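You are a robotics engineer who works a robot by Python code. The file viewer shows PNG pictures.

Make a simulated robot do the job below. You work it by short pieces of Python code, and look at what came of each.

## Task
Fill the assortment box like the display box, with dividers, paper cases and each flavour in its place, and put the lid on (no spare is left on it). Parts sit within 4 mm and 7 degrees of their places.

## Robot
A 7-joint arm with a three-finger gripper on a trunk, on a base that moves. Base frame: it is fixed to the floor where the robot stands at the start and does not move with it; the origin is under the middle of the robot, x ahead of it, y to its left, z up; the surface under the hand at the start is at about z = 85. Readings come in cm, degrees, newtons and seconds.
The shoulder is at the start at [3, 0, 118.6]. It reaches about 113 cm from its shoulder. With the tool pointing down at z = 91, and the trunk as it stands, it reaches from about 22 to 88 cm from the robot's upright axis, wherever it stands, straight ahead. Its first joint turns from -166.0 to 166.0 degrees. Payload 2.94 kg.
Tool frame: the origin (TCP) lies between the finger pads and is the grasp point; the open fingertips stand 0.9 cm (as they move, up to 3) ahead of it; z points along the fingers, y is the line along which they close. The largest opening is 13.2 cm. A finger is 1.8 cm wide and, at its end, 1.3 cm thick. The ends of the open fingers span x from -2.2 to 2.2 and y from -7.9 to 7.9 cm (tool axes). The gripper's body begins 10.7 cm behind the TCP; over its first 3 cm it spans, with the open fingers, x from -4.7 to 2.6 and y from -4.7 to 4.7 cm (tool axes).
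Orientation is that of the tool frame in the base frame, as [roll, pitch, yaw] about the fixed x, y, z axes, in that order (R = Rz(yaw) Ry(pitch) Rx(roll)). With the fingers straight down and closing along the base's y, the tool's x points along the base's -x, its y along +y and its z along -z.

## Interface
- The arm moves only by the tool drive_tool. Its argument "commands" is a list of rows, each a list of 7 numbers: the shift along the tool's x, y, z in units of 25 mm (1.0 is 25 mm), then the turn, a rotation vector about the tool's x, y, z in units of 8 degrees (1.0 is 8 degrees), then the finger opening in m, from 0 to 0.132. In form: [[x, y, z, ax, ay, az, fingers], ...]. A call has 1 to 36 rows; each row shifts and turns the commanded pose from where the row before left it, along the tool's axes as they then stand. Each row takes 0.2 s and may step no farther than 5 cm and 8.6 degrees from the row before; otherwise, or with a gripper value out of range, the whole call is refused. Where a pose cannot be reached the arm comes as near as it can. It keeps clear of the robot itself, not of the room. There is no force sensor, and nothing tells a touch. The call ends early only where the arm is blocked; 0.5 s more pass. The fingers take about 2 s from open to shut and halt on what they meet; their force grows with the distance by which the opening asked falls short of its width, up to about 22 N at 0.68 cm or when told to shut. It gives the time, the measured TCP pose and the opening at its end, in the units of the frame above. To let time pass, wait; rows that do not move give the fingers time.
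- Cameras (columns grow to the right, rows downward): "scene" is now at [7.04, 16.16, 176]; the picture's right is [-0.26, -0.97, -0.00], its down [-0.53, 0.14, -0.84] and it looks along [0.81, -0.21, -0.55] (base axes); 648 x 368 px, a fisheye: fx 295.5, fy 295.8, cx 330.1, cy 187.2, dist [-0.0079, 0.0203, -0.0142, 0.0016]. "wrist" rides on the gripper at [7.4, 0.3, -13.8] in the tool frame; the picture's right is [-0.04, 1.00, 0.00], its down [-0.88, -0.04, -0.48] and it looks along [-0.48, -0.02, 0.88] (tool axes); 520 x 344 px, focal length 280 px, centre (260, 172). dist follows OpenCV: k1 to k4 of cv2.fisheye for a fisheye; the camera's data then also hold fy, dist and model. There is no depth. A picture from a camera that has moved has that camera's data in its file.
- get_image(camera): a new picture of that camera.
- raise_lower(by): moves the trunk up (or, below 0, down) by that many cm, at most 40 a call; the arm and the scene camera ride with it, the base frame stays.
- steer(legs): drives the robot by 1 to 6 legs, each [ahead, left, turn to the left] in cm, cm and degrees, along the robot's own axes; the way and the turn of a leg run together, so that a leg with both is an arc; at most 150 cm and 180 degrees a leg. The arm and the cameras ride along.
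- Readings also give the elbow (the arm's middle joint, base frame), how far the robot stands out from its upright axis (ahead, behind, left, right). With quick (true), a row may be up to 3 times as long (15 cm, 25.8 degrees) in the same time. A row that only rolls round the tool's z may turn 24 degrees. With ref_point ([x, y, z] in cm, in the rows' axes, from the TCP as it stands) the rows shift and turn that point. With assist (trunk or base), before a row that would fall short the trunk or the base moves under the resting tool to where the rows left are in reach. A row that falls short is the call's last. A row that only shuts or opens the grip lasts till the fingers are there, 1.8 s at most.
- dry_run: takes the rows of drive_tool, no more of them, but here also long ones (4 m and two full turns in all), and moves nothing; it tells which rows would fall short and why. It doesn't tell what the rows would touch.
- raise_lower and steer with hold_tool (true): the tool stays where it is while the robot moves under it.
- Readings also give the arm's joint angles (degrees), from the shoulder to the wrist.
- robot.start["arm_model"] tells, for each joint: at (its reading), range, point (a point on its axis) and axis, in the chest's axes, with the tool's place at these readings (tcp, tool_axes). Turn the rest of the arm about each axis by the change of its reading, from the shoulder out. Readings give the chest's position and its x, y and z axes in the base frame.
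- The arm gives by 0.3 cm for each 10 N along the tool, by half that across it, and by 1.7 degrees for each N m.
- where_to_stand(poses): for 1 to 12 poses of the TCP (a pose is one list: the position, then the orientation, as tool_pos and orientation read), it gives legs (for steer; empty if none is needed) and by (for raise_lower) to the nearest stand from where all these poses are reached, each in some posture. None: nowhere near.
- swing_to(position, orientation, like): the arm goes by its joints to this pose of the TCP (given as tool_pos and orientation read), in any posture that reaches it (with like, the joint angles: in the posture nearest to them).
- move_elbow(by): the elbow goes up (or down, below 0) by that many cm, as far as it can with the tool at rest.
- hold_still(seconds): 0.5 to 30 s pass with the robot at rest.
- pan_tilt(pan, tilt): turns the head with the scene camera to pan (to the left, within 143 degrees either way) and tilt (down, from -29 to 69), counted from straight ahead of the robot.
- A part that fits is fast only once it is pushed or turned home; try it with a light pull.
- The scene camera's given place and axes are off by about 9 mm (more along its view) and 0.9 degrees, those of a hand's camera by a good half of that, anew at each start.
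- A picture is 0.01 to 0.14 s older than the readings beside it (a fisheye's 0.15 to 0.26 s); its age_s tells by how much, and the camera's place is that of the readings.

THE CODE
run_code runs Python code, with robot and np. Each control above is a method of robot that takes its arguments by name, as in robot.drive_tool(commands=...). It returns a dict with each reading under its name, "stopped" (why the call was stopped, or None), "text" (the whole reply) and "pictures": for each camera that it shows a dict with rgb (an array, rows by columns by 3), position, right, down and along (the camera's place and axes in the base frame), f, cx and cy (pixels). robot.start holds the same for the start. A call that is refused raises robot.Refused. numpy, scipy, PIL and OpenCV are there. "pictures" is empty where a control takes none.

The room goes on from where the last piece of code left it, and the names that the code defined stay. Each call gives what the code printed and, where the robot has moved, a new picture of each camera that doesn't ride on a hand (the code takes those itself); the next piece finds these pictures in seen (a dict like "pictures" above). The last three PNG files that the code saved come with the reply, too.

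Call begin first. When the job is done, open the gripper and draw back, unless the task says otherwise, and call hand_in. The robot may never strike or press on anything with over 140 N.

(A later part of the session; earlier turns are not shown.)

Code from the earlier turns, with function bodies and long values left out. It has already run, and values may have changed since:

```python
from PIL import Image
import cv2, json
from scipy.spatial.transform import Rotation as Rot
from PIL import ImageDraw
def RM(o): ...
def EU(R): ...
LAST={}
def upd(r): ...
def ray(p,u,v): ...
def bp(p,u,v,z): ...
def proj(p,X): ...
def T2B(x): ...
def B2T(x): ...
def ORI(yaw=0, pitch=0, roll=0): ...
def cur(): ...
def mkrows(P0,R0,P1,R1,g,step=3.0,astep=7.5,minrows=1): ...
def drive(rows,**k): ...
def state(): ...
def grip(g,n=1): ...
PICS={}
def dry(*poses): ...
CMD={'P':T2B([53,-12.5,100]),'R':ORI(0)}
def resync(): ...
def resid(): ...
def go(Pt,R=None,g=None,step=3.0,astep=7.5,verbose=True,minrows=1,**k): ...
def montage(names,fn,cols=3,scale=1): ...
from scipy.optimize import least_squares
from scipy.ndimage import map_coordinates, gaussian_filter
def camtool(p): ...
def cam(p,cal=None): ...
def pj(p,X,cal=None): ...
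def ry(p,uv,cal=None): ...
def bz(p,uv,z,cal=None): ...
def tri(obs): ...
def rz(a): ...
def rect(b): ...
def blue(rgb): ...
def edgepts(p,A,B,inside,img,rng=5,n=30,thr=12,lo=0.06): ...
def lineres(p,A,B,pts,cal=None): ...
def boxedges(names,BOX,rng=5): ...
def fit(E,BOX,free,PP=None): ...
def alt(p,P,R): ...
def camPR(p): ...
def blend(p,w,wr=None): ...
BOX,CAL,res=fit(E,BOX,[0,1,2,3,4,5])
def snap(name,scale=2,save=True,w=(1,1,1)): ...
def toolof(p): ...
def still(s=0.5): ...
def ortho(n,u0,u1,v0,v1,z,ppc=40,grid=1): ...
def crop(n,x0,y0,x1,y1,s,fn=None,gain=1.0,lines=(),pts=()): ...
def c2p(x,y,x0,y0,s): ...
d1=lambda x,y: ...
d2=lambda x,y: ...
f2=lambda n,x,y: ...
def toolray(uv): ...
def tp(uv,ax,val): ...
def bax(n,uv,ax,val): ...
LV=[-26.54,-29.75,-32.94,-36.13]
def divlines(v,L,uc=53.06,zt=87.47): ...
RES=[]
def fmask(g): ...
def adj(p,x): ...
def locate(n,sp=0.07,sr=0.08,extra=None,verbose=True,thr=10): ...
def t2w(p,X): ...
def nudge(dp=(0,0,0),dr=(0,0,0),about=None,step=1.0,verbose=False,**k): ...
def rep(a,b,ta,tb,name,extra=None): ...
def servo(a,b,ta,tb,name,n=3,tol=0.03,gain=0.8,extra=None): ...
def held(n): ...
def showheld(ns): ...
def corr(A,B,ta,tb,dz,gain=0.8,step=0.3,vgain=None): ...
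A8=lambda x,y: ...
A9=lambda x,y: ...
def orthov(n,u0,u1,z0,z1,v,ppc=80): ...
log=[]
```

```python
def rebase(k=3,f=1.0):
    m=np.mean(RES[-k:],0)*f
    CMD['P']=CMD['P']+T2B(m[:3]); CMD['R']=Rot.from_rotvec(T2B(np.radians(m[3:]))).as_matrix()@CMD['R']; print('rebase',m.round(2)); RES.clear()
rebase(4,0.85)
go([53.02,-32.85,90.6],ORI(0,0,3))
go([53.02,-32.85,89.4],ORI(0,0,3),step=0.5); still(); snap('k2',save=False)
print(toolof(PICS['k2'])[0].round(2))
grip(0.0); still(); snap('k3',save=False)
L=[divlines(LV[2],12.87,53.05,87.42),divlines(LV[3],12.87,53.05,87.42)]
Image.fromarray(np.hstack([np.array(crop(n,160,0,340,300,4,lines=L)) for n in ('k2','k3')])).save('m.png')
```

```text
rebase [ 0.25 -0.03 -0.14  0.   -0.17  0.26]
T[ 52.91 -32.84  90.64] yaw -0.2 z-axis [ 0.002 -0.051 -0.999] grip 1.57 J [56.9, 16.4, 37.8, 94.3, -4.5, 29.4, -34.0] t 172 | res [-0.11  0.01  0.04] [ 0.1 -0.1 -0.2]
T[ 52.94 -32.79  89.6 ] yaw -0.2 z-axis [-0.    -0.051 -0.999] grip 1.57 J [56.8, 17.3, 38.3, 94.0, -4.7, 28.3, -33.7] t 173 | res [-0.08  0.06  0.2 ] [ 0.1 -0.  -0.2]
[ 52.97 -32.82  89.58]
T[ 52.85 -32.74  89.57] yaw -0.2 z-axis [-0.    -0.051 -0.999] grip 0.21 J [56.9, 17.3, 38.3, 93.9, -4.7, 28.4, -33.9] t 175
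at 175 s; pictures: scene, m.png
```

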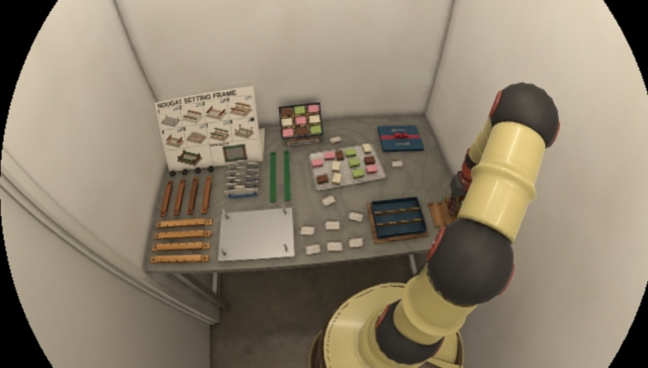

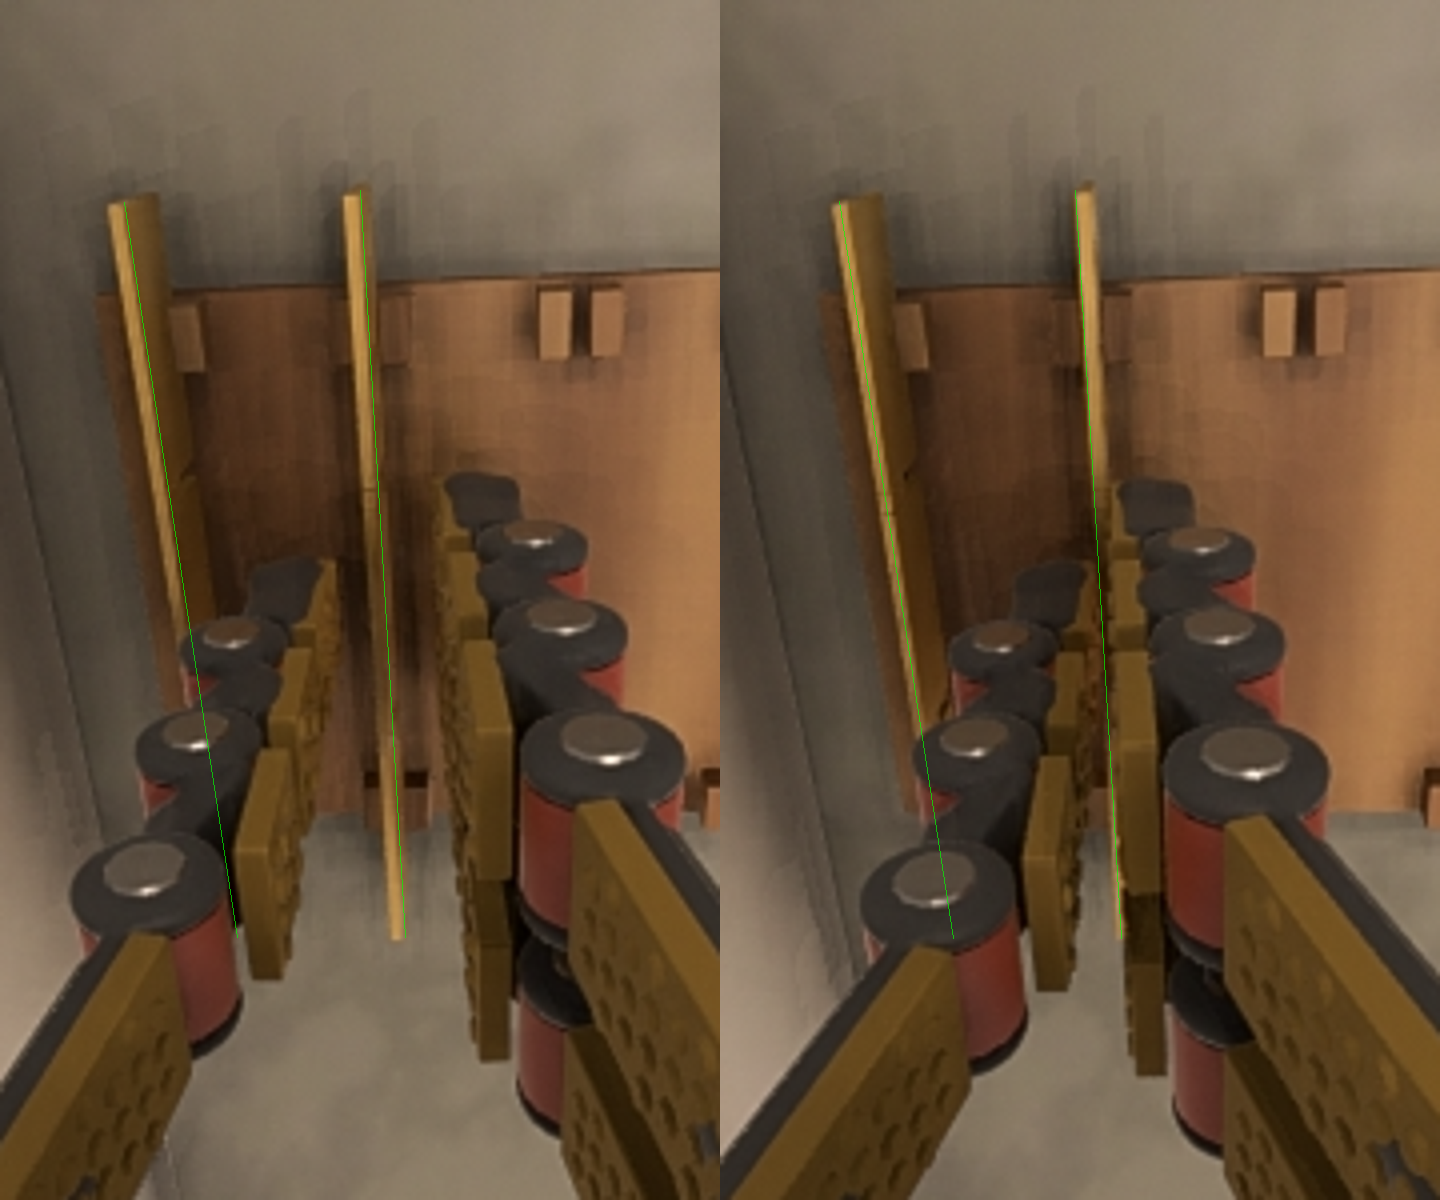

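```python
go([53.02,-32.7,93],ORI(0,0,3),step=0.8); still(); snap('k4',save=False)
go([53.02,-22,95],ORI(0),step=2)
go([52.97,-9.66,95],ORI(-0.3),step=2)
go([52.97,-9.66,92.8],ORI(-0.3),step=1); still(); snap('k5'); locate('k5')
def held2(n):
    return np.hstack([np.array(crop(n,235,30,275,65,10,gain=1.5)),np.array(crop(n,242,215,282,250,10,gain=1.5))])
def showheld2(ns): Image.fromarray(np.vstack([held2(n) for n in ns])).save('m.png')
showheld2(['k3','k4','k5'])
```

```text
T[ 52.97 -32.55  93.18] yaw -0.2 z-axis [-0.    -0.051 -0.999] grip 0.15 J [56.8, 13.5, 36.6, 95.2, -4.1, 32.7, -34.3] t 177 | res [-0.05  0.15  0.18] [ 0.1 -0.  -0.2]
T[ 53.19 -21.91  95.15] yaw -0.2 z-axis [-0.003 -0.002 -1.   ] grip 0.15 J [47.7, 6.3, 37.6, 102.9, 0.0, 33.1, -28.7] t 179 | res [0.17 0.09 0.15] [-0.1  0.2 -0.2]
T[53.   -9.56 95.09] yaw -0.3 z-axis [-0.003  0.    -1.   ] grip 0.15 J [33.1, 0.9, 39.3, 109.5, 0.1, 30.2, -14.2] t 181 | res [0.03 0.1  0.09] [0.  0.2 0. ]
T[52.82 -9.55 92.81] yaw -0.3 z-axis [-0.003  0.    -1.   ] grip 0.15 J [33.1, 2.8, 40.8, 108.9, 0.1, 27.5, -14.2] t 182 | res [-0.15  0.11  0.01] [0.  0.2 0. ]
locate k5 [-0.04  0.13 -0.05  0.02  0.01  0.07] [(1, 39, np.float64(-0.0)), (2, 12, np.float64(0.0)), (3, 40, np.float64(-0.0))]
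at 182 s; pictures: scene, k5.png, m.png
```

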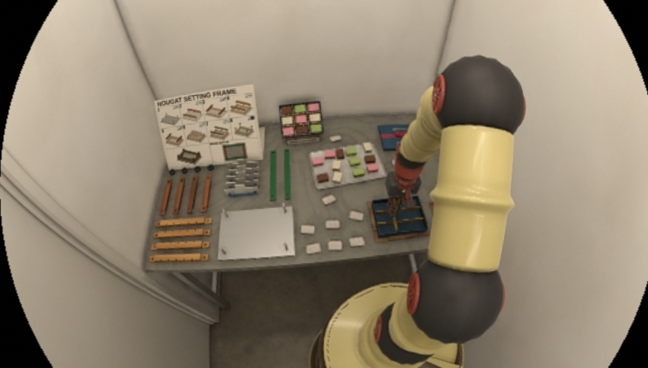

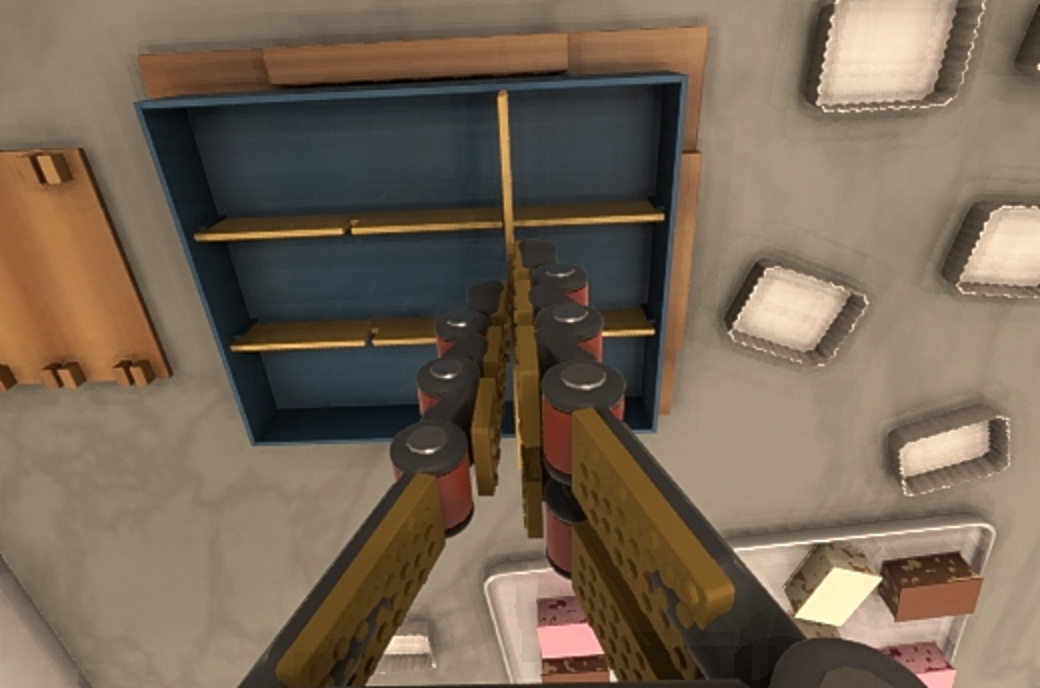

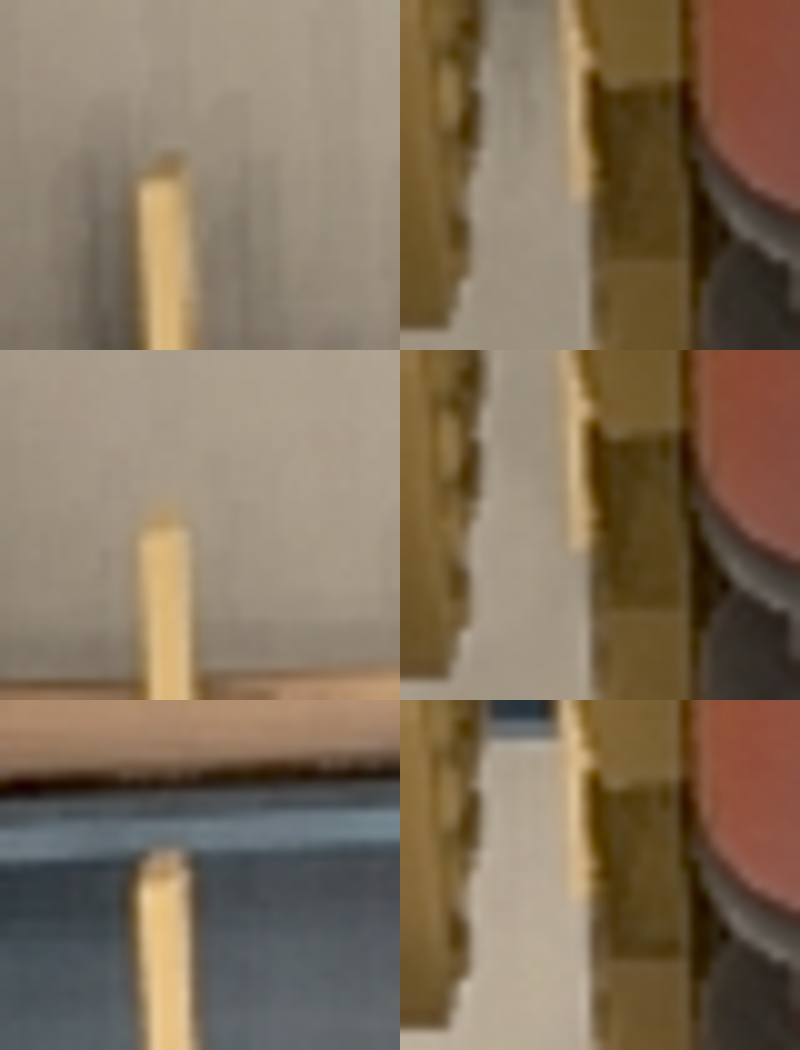

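```python
def ridgepts(p,A,B,img,rng=3,n=40,lo=0.05):
    out=[]; a,b=pj(p,A)[0],pj(p,B)[0]; t=(b-a)/np.linalg.norm(b-a); nn=np.array([-t[1],t[0]]); s=np.arange(-rng-3,rng+3.01,0.1)
    for k in np.linspace(lo,1-lo,n):
        q=pj(p,A+(B-A)*k)[0]
        if not(8<q[0]<512 and 8<q[1]<336): continue
        pr=np.mean([map_coordinates(img,[q[1]+s*nn[1]+j*t[1],q[0]+s*nn[0]+j*t[0]],order=3) for j in (-1,0,1)],0)
        gd=np.gradient(pr,0.1); i=np.argmax(gd); j=np.argmin(gd)
        if gd[i]>8 and gd[j]<-8 and 15<j-i<55: out.append(q+(s[i]+s[j])/2*nn)
    return np.array(out).reshape(-1,2)
def inset(d):
    b=BOX.copy(); b[4:6]-=2*d; return rect(b)
def locate(n,sp=0.07,sr=0.08,extra=None,verbose=True,thr=10):
    p=PICS[n]; img=gaussian_filter(blue(p['rgb']),0.5); c=rect(BOX); ci=inset(0.125); m=fmask(p['grip'])
    f_=p['rgb'].astype(float); im2=np.clip(f_[...,2]-0.5*np.clip(f_[...,0]-f_[...,2]+10,0,255)*2,0,255)
    if extra is not None: m=m|extra
    q=p;x=np.zeros(6)
    for rng in (4,2.5):
        E=[]; C=cam(q)[0]
        for i in range(4):
            A,B=c[i],c[(i+1)%4]; mm=(A+B)/2-BOX[:3]; mm/=np.linalg.norm(mm)
            if (C-A)@mm>-0.1:
                A,B=ci[i],ci[(i+1)%4]; pts=ridgepts(q,A,B,im2,rng); tag='r%d'%i
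            else: pts=edgepts(q,A,B,BOX[:3],img,rng,n=40,thr=thr,lo=0.04); tag='%d'%i
            pts=np.array([a for a in pts if not m[int(a[1]),int(a[0])]]).reshape(-1,2)
            if len(pts)>3: E.append((tag,A,B,pts))
        def f(x):
            q=adj(p,x)
            return np.concatenate([lineres(q,A,B,pts)/0.4 for i,A,B,pts in E]+[x[:3]/sp,x[3:]/sr])
        s=least_squares(f,x,loss='soft_l1',f_scale=1.5); x=s.x; q=adj(p,x)
    PICS[n+'L']=q
    if verbose: print('locate',n,x.round(2),[(i,len(pts),float(np.median(lineres(q,A,B,pts)).round(2))) for i,A,B,pts in E])
    return q
q=locate('k5')
print('rim',bz(q,[c2p(120,112,235,30,10),c2p(120,160,235,30,10)],88.11).round(2))
for zt in (2.05,2.13,2.2):
    dn=tp(c2p(164,177,235,30,10),2,zt); df=tp(c2p(185,200,242,215,10),2,zt); db=tp(c2p(167,151,235,30,10),2,zt+2); print(dn,df,db,np.linalg.norm(dn-df))
dn=tp(c2p(164,177,235,30,10),2,2.13); df=tp(c2p(185,200,242,215,10),2,2.13)
print(t2w(q,[dn,df]).round(2))
print('slots right',bz(q,[c2p(347,231,0,0,2),c2p(370,342,0,0,2)],87.65).round(2))
crop('k5L',150,90,300,185,9,'m.png',gain=1.5,pts=[[50.82,-9.65,87.65],[50.82,-15.26,87.65],[55.27,-15.28,87.65]]);
```

```text
locate k5 [-0.01  0.13 -0.05  0.04  0.06  0.05] [('r0', 33, -0.01), ('1', 39, 0.01), ('2', 12, -0.18), ('3', 40, -0.0)]
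rim [[46.3  -9.74 88.11]
 [46.56 -9.76 88.11]]
[6.36 0.05 2.05] [-6.46 -0.04  2.05] [ 6.34 -0.01  4.05] 12.820315908744217
[6.36 0.04 2.13] [-6.53 -0.04  2.13] [ 6.34 -0.01  4.13] 12.890248252070245
[6.35 0.04 2.2 ] [-6.59 -0.05  2.2 ] [ 6.33 -0.01  4.2 ] 12.940312979213447
[[46.48 -9.4  90.63]
 [59.37 -9.53 90.59]]
slots right [[ 50.8  -15.26  87.65]
 [ 55.23 -15.23  87.65]]
at 182 s; pictures: m.png
```

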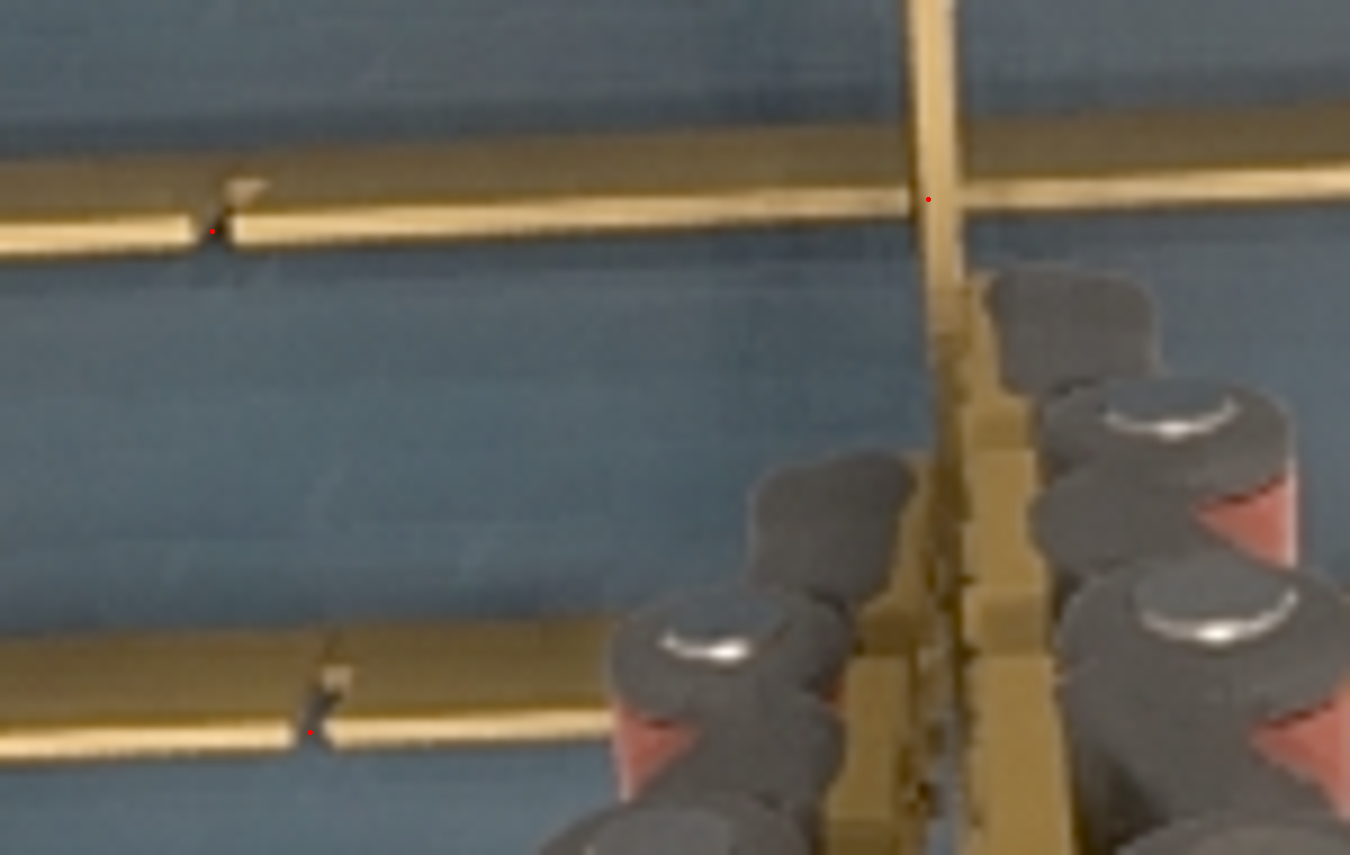

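```python
a=np.array([6.345,0.02,4.11]); b=np.array([-6.505,-0.06,4.11])
ta=np.array([46.61,-9.64,87]); tb=np.array([59.46,-9.675,87])
A,B=rep(a,b,ta,tb,'k5')
corr(A,B,ta,tb,-(A[2]-88.45),gain=0.9); A,B=rep(a,b,ta,tb,'k6')
corr(A,B,ta,tb,-(A[2]-88.25),gain=0.7); A,B=rep(a,b,ta,tb,'k7')
showheld2(['k6','k7'])
```

```text
locate k5 [-0.01  0.13 -0.05  0.04  0.05  0.06] [('r0', 33, -0.03), ('1', 39, 0.0), ('2', 12, -0.13), ('3', 40, 0.0)]
  ends [46.49 -9.42 88.65] [59.34 -9.54 88.61] err [-0.12  0.22] [-0.12  0.13] tool z axis [-0.003  0.    -1.   ]
locate k6 [-0.07  0.09 -0.05  0.04  0.06  0.01] [('r0', 32, -0.03), ('1', 40, 0.01), ('2', 12, -0.18), ('3', 40, 0.01)]
  ends [46.59 -9.62 88.47] [59.44 -9.74 88.43] err [-0.02  0.02] [-0.02 -0.06] tool z axis [-0.003  0.001 -1.   ]
locate k7 [-0.03  0.1  -0.04  0.05  0.08  0.03] [('r0', 34, -0.03), ('1', 39, 0.01), ('2', 12, -0.16), ('3', 40, 0.01)]
  ends [46.62 -9.71 88.28] [59.47 -9.72 88.23] err [ 0.01 -0.07] [ 0.01 -0.04] tool z axis [-0.004  0.    -1.   ]
at 185 s; pictures: scene, m.png
```

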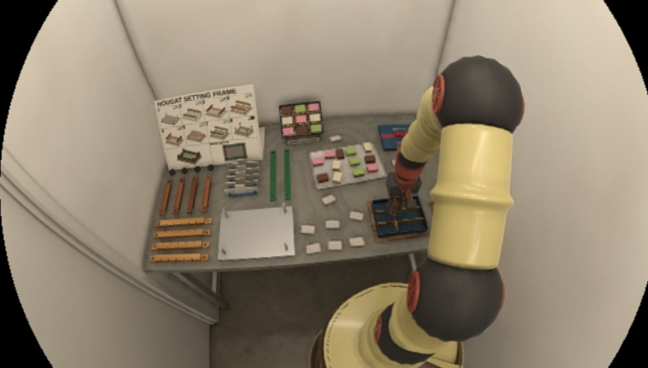

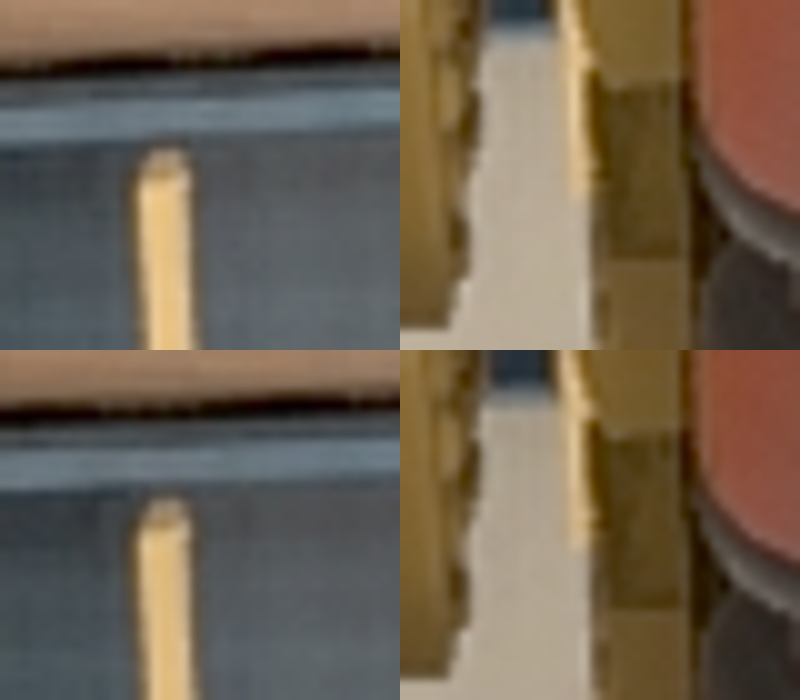

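```python
nudge((-0.03,0.04,-0.45),step=0.15); A,B=rep(a,b,ta,tb,'k8')
showheld2(['k7','k8'])
```

```text
locate k8 [-0.07  0.01 -0.02  0.03  0.08  0.03] [('r0', 32, -0.01), ('1', 39, 0.01), ('2', 12, -0.17), ('3', 40, 0.0)]
  ends [46.55 -9.74 87.89] [59.4  -9.75 87.84] err [-0.06 -0.1 ] [-0.06 -0.07] tool z axis [-0.004  0.    -1.   ]
at 186 s; pictures: scene, m.png
```

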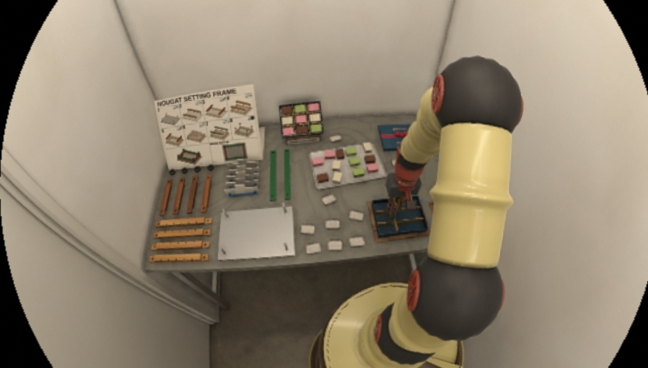

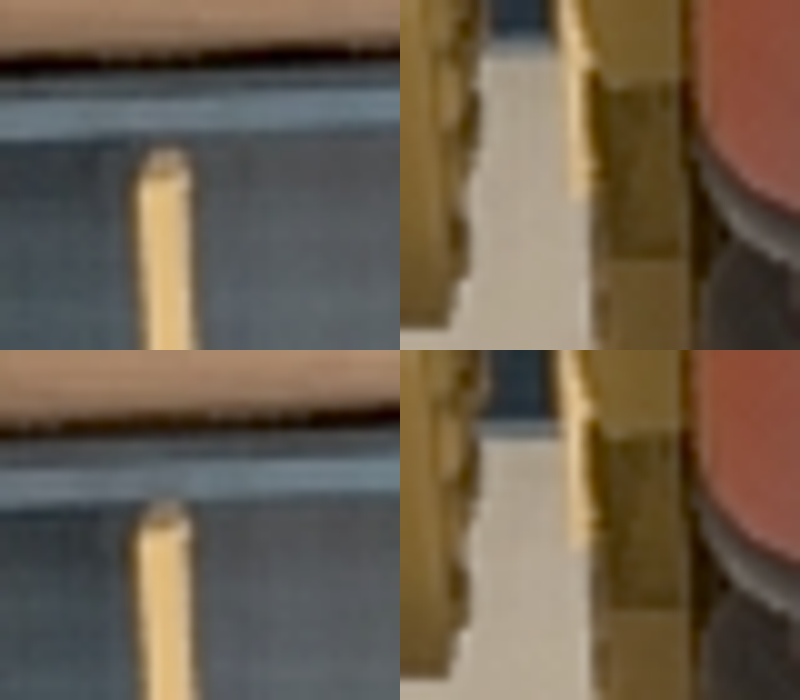

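```python
nudge((0.04,0.08,-0.1),step=0.15); A,B=rep(a,b,ta,tb,'k9')
corr(A,B,ta,tb,-0.9,gain=0.5,step=0.15); A,B=rep(a,b,ta,tb,'k10')
showheld2(['k9','k10'])
crop('k10L',215,90,300,150,14,'m2.png',gain=1.5,pts=[[50.82,-9.65,87.65]]);
```

```text
locate k9 [-0.05  0.03 -0.05  0.04  0.07  0.03] [('r0', 35, -0.0), ('1', 38, 0.04), ('2', 12, -0.26), ('3', 40, 0.07)]
  ends [46.59 -9.64 87.82] [59.44 -9.65 87.76] err [-0.02 -0.  ] [-0.02  0.02] tool z axis [-0.004  0.002 -1.   ]
locate k10 [-0.08  0.03 -0.06  0.04  0.1  -0.01] [('r0', 33, 0.0), ('1', 37, 0.01), ('2', 12, -0.18), ('3', 40, 0.0)]
  ends [46.63 -9.66 86.87] [59.48 -9.66 86.82] err [ 0.02 -0.02] [0.02 0.01] tool z axis [-0.004  0.001 -1.   ]
at 190 s; pictures: scene, m.png, m2.png
```

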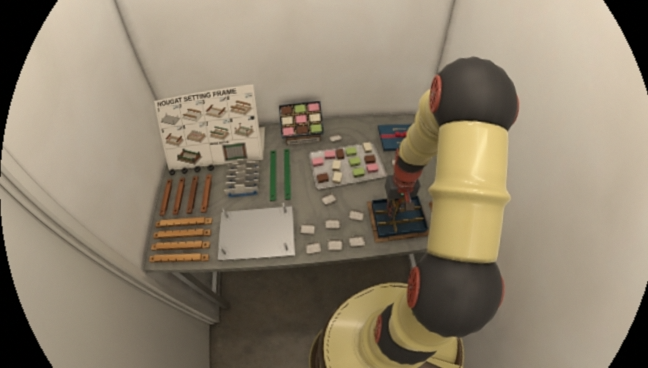

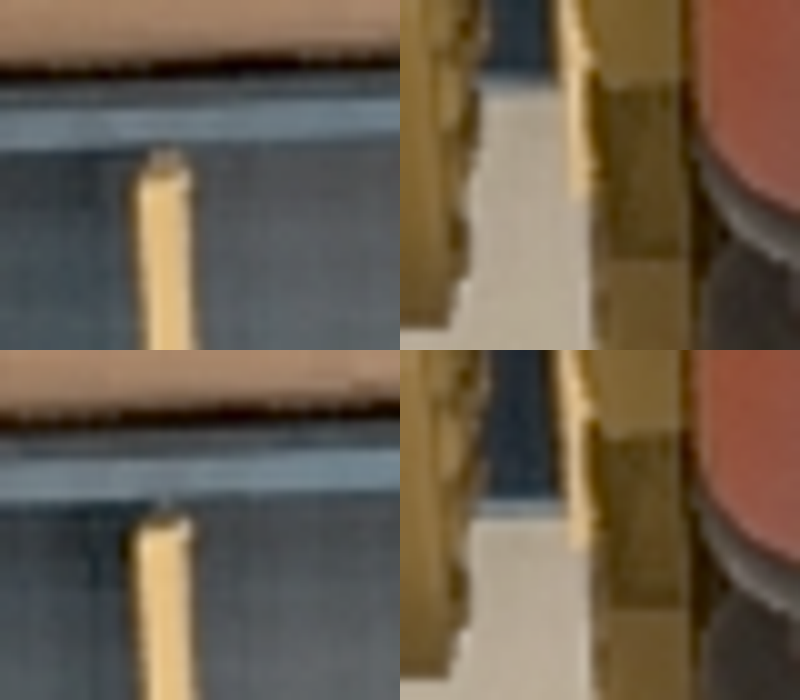

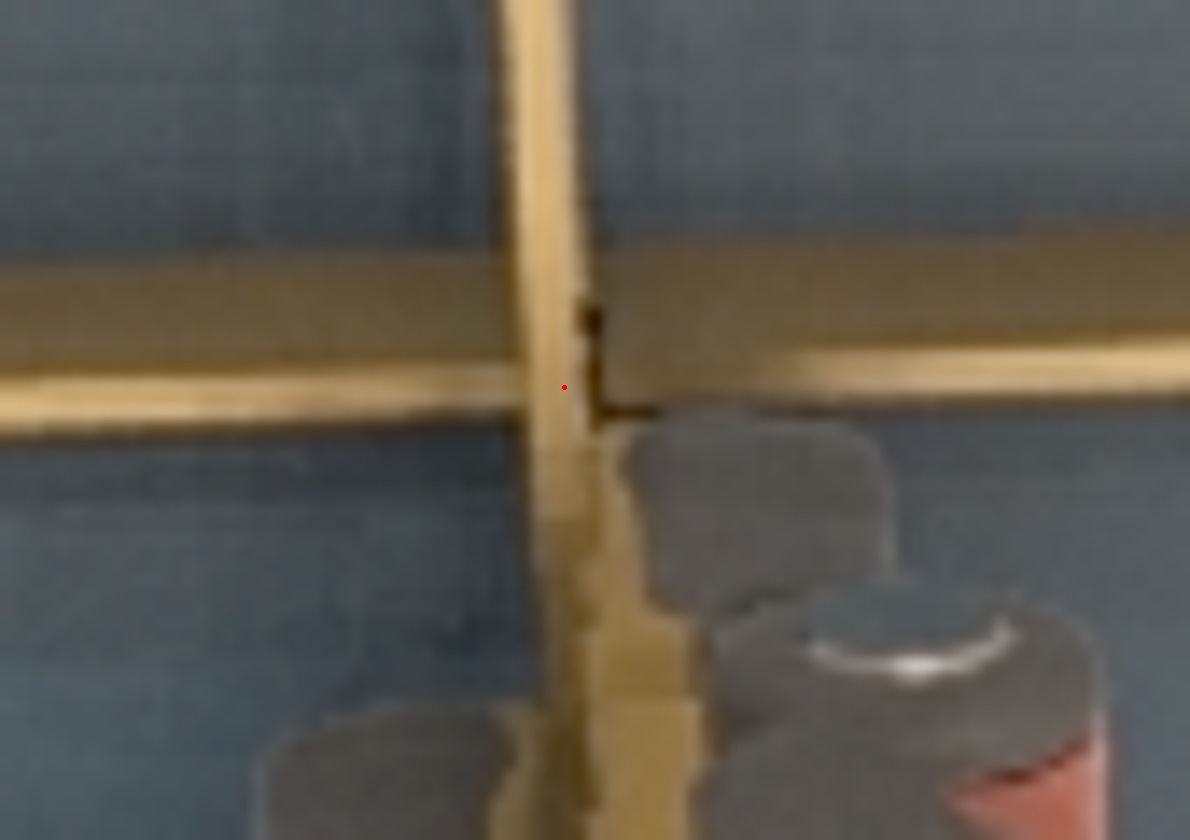

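```python
nudge((-0.02,0.02,-0.55),step=0.12); A,B=rep(a,b,ta,tb,'k11')
showheld2(['k10','k11']); print(resid())
crop('k11L',215,90,300,150,14,'m2.png',gain=1.5,pts=[[50.82,-9.65,87.65]]);
```

```text
locate k11 [-0.05  0.03 -0.01  0.03  0.11  0.02] [('r0', 33, -0.04), ('1', 37, 0.01), ('2', 12, -0.18), ('3', 40, 0.03)]
  ends [46.63 -9.63 86.43] [59.48 -9.65 86.38] err [0.02 0.01] [0.02 0.02] tool z axis [-0.005  0.001 -1.   ]
(array([-0.04327897, -0.00370081,  0.22699674]), array([-0.00099287,  0.19999754,  0.03112452]))
at 191 s; pictures: scene, m.png, m2.png
```

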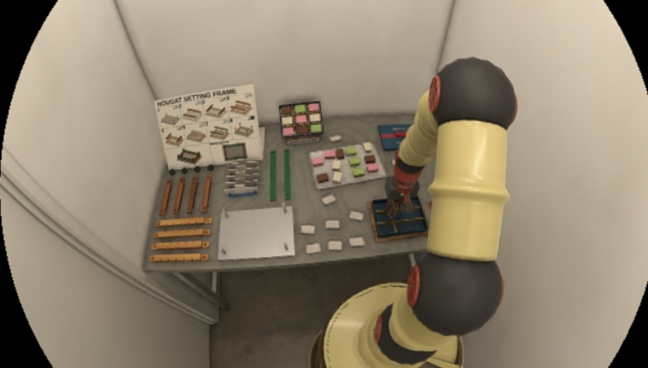

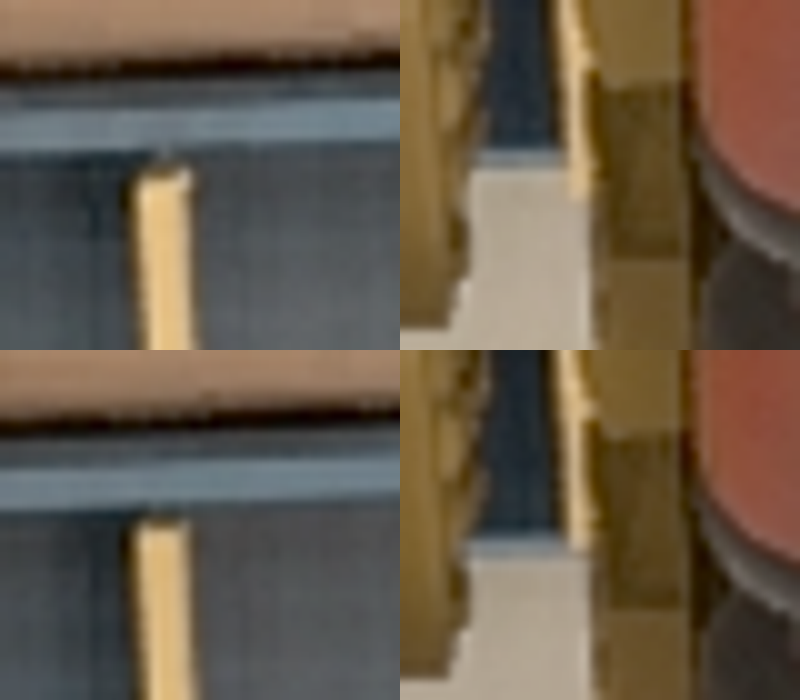

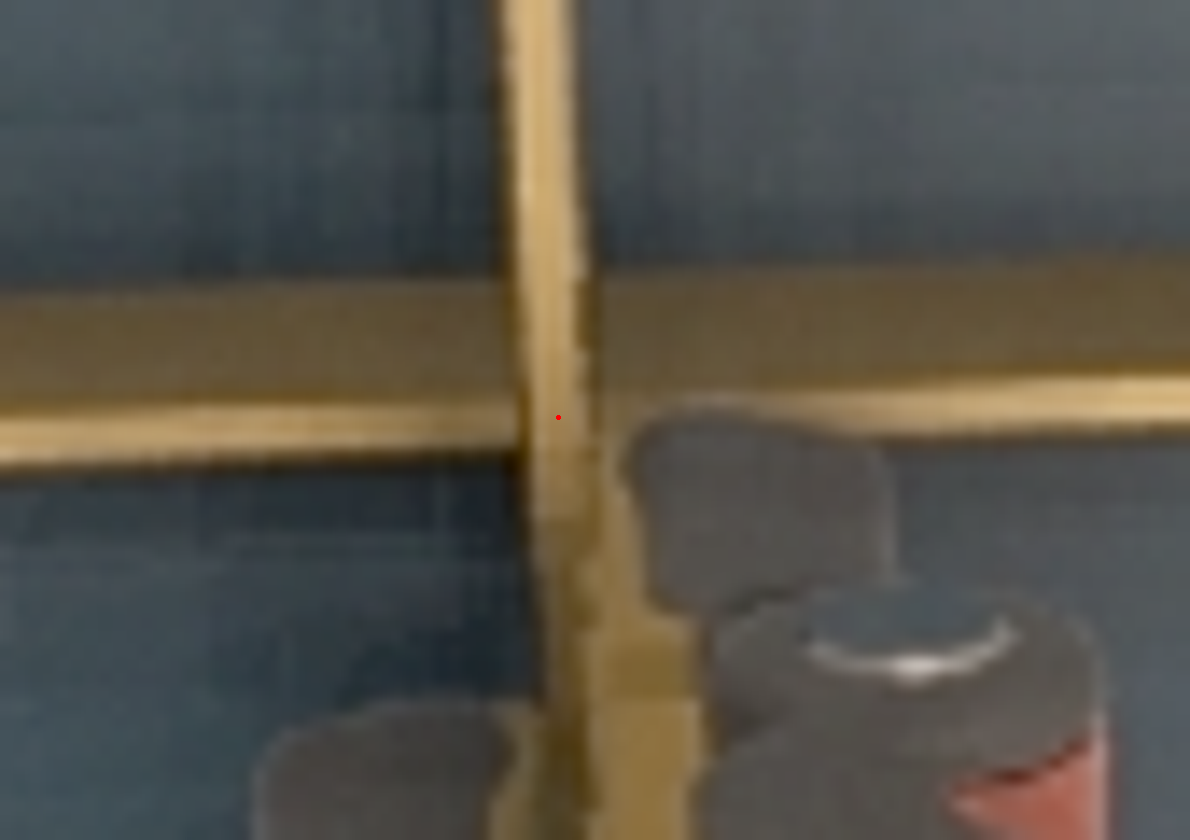

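```python
grip(0.008); still(); snap('k12',save=False)
nudge((0,0,3),step=1)
go([54,-12.5,96],ORI(0,8),g=0.1); still(); snap('k13',save=False); locate('k13')
crop('k13L',120,0,400,220,5,'m.png',gain=1.4,lines=[[[46.61,-9.64,87.65],[59.46,-9.675,87.65]]]);
```

```text
T[53.16 -9.78 90.48] yaw 0.3 z-axis [-0.005 -0.    -1.   ] grip 0.80 J [33.3, 5.3, 42.1, 107.6, 0.0, 25.1, -14.8] t 192
T[ 53.81 -12.61  96.15] yaw -0.1 z-axis [-0.143  0.002 -0.99 ] grip 8.00 J [35.3, 6.8, 35.8, 103.0, -3.2, 42.2, -13.9] t 195 | res [-0.19 -0.11  0.15] [ 0.1  0.2 -0.1]
locate k13 [-0.13  0.05  0.04  0.01  0.03  0.01] [('0', 40, -0.07), ('1', 17, 0.02), ('3', 20, 0.01)]
at 196 s; pictures: scene, m.png
```

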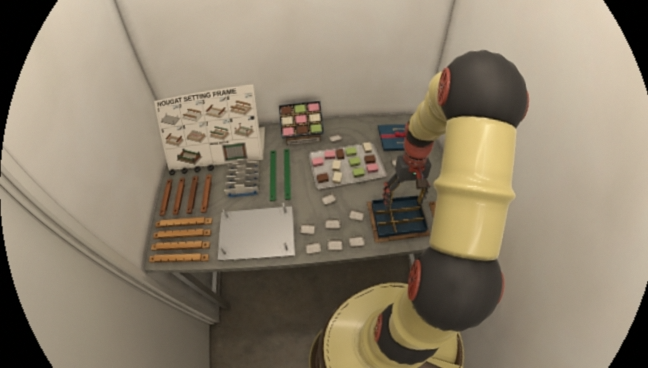

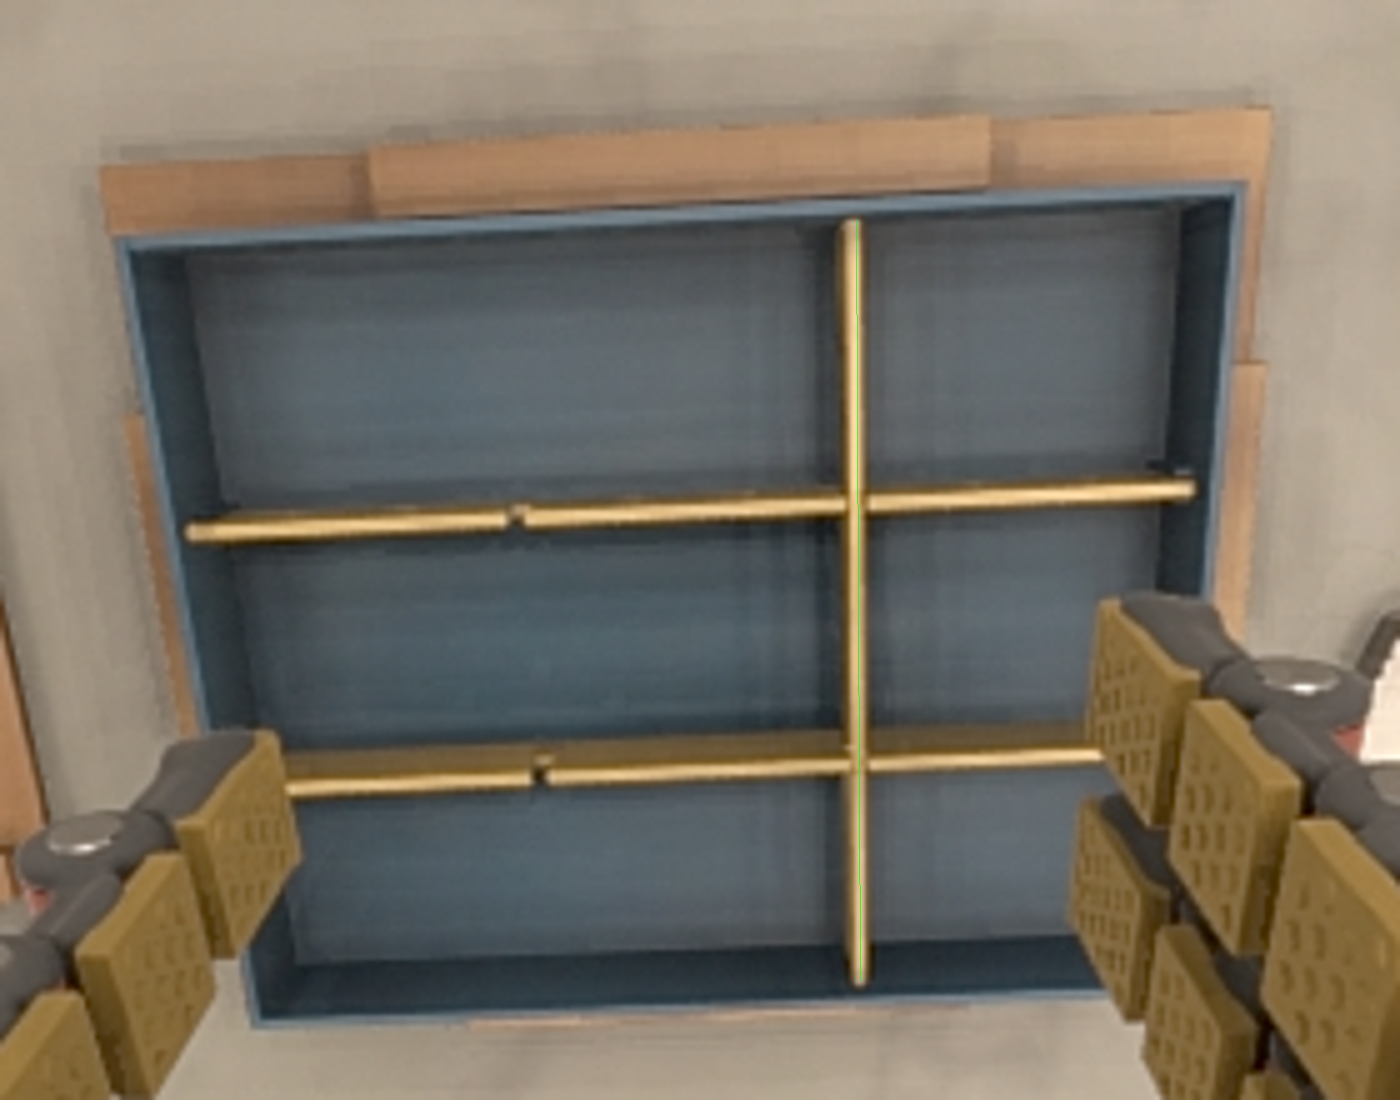

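```python
rebase(12,0.7)
go([53.1,-26,96],ORI(0,0,8),g=0.014)
go([53.1,-33,93],ORI(0,0,8),step=1.5)
go([53.1,-35.72,91],ORI(0,0,8),step=0.7); still(); snap('l1',save=False)
crop('l1',130,0,370,300,4,'m.png',lines=[divlines(LV[3],12.87,53.05,87.42)]);
```

```text
rebase [-0.03  0.02  0.08  0.01  0.13 -0.03]
T[ 53.04 -26.2   95.87] yaw 0.2 z-axis [-0.005 -0.141 -0.99 ] grip 1.36 J [48.2, 5.6, 37.6, 102.5, -13.9, 31.0, -17.8] t 197 | res [-0.06 -0.2  -0.13] [-0.1  0.3  0.2]
T[ 53.21 -32.95  92.95] yaw 0.1 z-axis [ 0.002 -0.136 -0.991] grip 1.36 J [55.0, 12.6, 37.2, 96.7, -12.9, 29.2, -25.2] t 199 | res [ 0.11  0.05 -0.05] [ 0.2 -0.1  0.1]
T[ 52.99 -35.94  91.02] yaw 0.1 z-axis [ 0.    -0.137 -0.991] grip 1.36 J [57.5, 16.1, 37.3, 93.8, -12.9, 28.2, -27.6] t 200 | res [-0.11 -0.22  0.02] [0.1 0.  0.1]
at 201 s; pictures: scene, m.png
```

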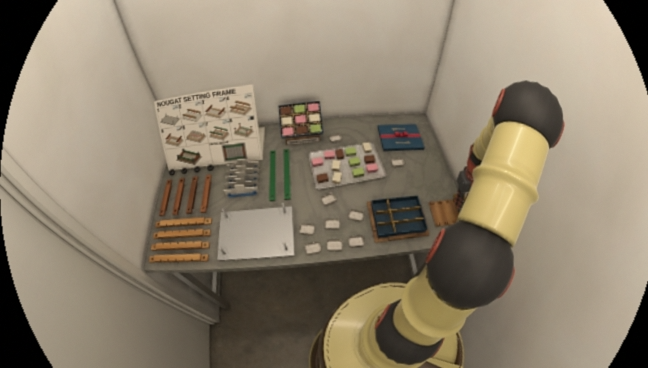

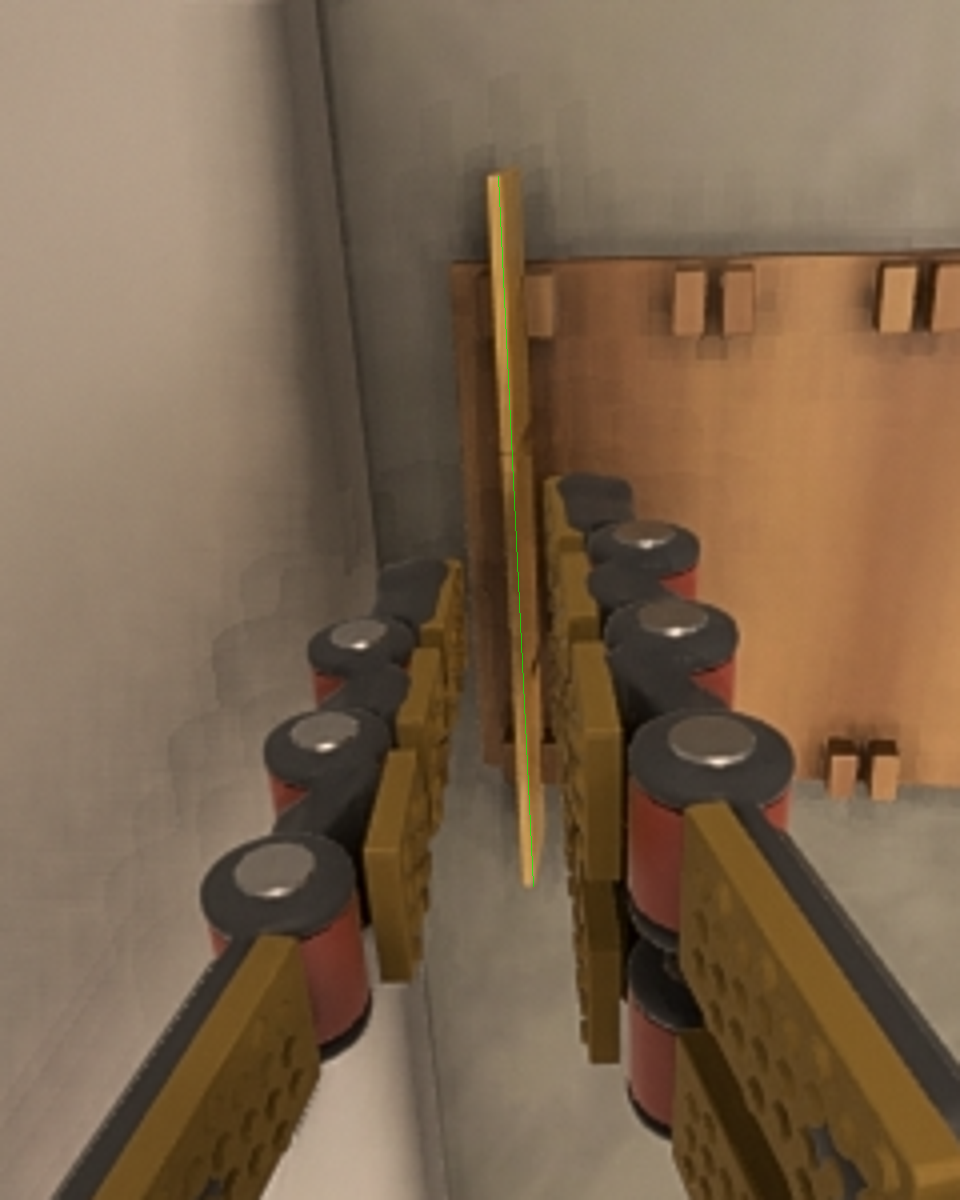

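```python
go([53.12,-35.65,89.45],ORI(0,0,8),step=0.4); still(); snap('l2',save=False)
print(toolof(PICS['l2'])[0].round(2))
grip(0.0); still(); snap('l3',save=False)
go([53.12,-35.2,92.5],ORI(0,0,8),step=0.5); still(); snap('l4',save=False)
L=[divlines(LV[3],12.87,53.05,87.42)]
Image.fromarray(np.hstack([np.array(crop(n,200,0,320,300,4,lines=L)) for n in ('l2','l3','l4')])).save('m.png')
```

```text
T[ 53.03 -35.82  89.41] yaw 0.0 z-axis [ 0.    -0.137 -0.991] grip 1.36 J [57.4, 17.4, 38.1, 93.2, -13.7, 26.7, -26.6] t 202 | res [-0.09 -0.17 -0.04] [ 0.1 -0.   0. ]
[ 53.05 -35.75  89.46]
T[ 53.06 -35.63  89.48] yaw 0.1 z-axis [-0.001 -0.137 -0.991] grip 0.17 J [57.3, 17.4, 38.0, 93.2, -13.6, 26.8, -26.7] t 203
T[ 52.91 -35.18  92.66] yaw 0.0 z-axis [ 0.    -0.137 -0.991] grip 0.17 J [56.9, 14.5, 36.7, 94.8, -12.6, 29.5, -27.5] t 206 | res [-0.21  0.02  0.16] [ 0.1 -0.   0. ]
at 206 s; pictures: scene, m.png
```

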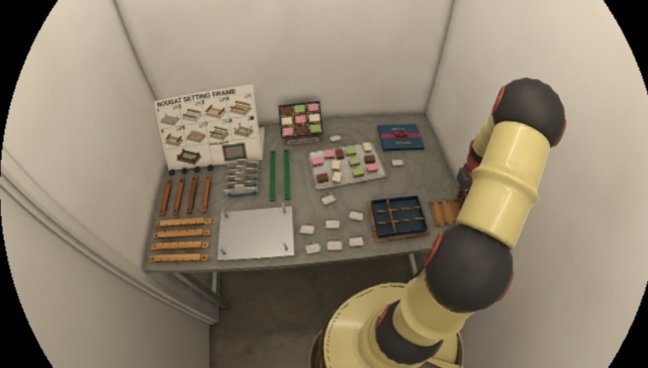

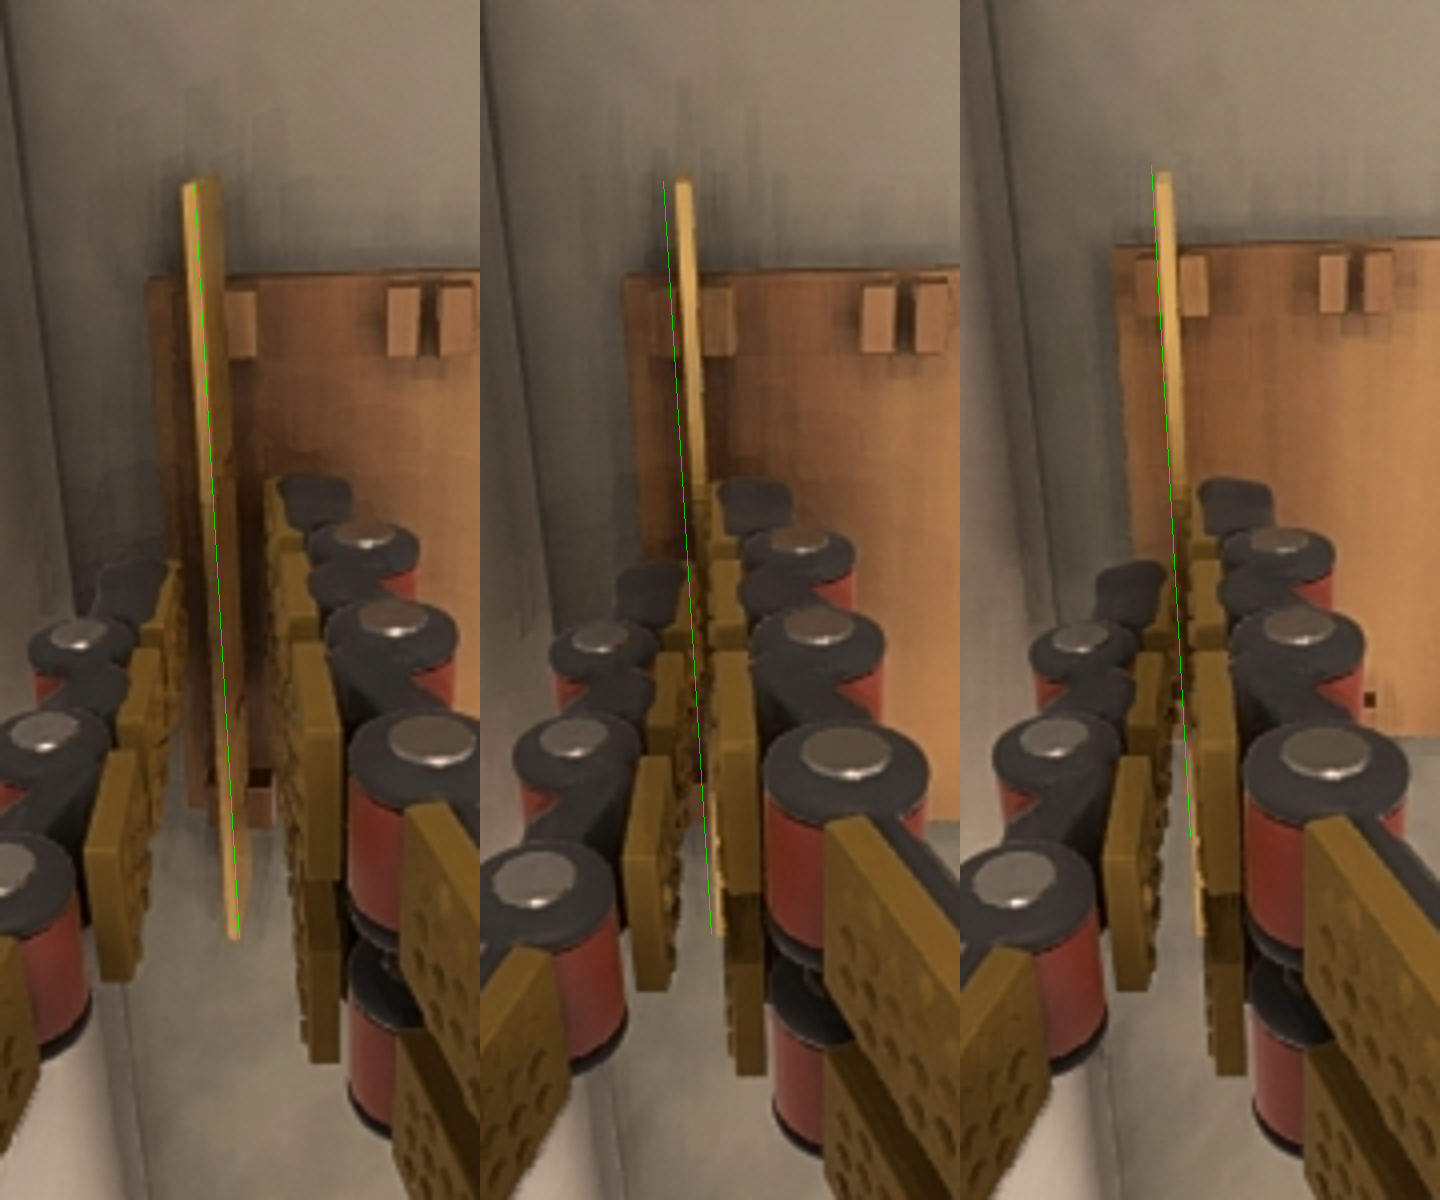

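```python
go([53.1,-26,95],ORI(0,0,8),step=2)
go([53.2,-15.25,95],ORI(0.1),step=2)
go([53.2,-15.25,92.7],ORI(0.1),step=0.8); still(); snap('l5'); locate('l5')
showheld2(['k5','l4','l5'])
```

```text
T[ 53.09 -25.96  95.29] yaw -0.1 z-axis [-0.    -0.139 -0.99 ] grip 0.17 J [48.2, 6.2, 38.0, 102.4, -13.8, 30.0, -17.7] t 208 | res [-0.01  0.04  0.29] [ 0.   0.  -0.1]
T[ 53.27 -15.1   95.23] yaw -0.2 z-axis [-0.    -0.005 -1.   ] grip 0.17 J [40.1, 3.2, 38.1, 107.1, -0.3, 31.3, -20.9] t 209 | res [0.07 0.15 0.23] [-0.3  0.  -0.3]
T[ 53.2  -15.38  92.88] yaw -0.2 z-axis [-0.    -0.003 -1.   ] grip 0.17 J [40.1, 5.3, 39.6, 106.4, -0.2, 28.5, -21.1] t 210 | res [-0.   -0.13  0.18] [-0.2  0.  -0.3]
locate l5 [ 0.    0.04 -0.02 -0.04  0.05  0.08] [('r0', 39, 0.06), ('1', 40, 0.06), ('2', 12, -0.24), ('3', 36, 0.0)]
at 211 s; pictures: scene, l5.png, m.png
```

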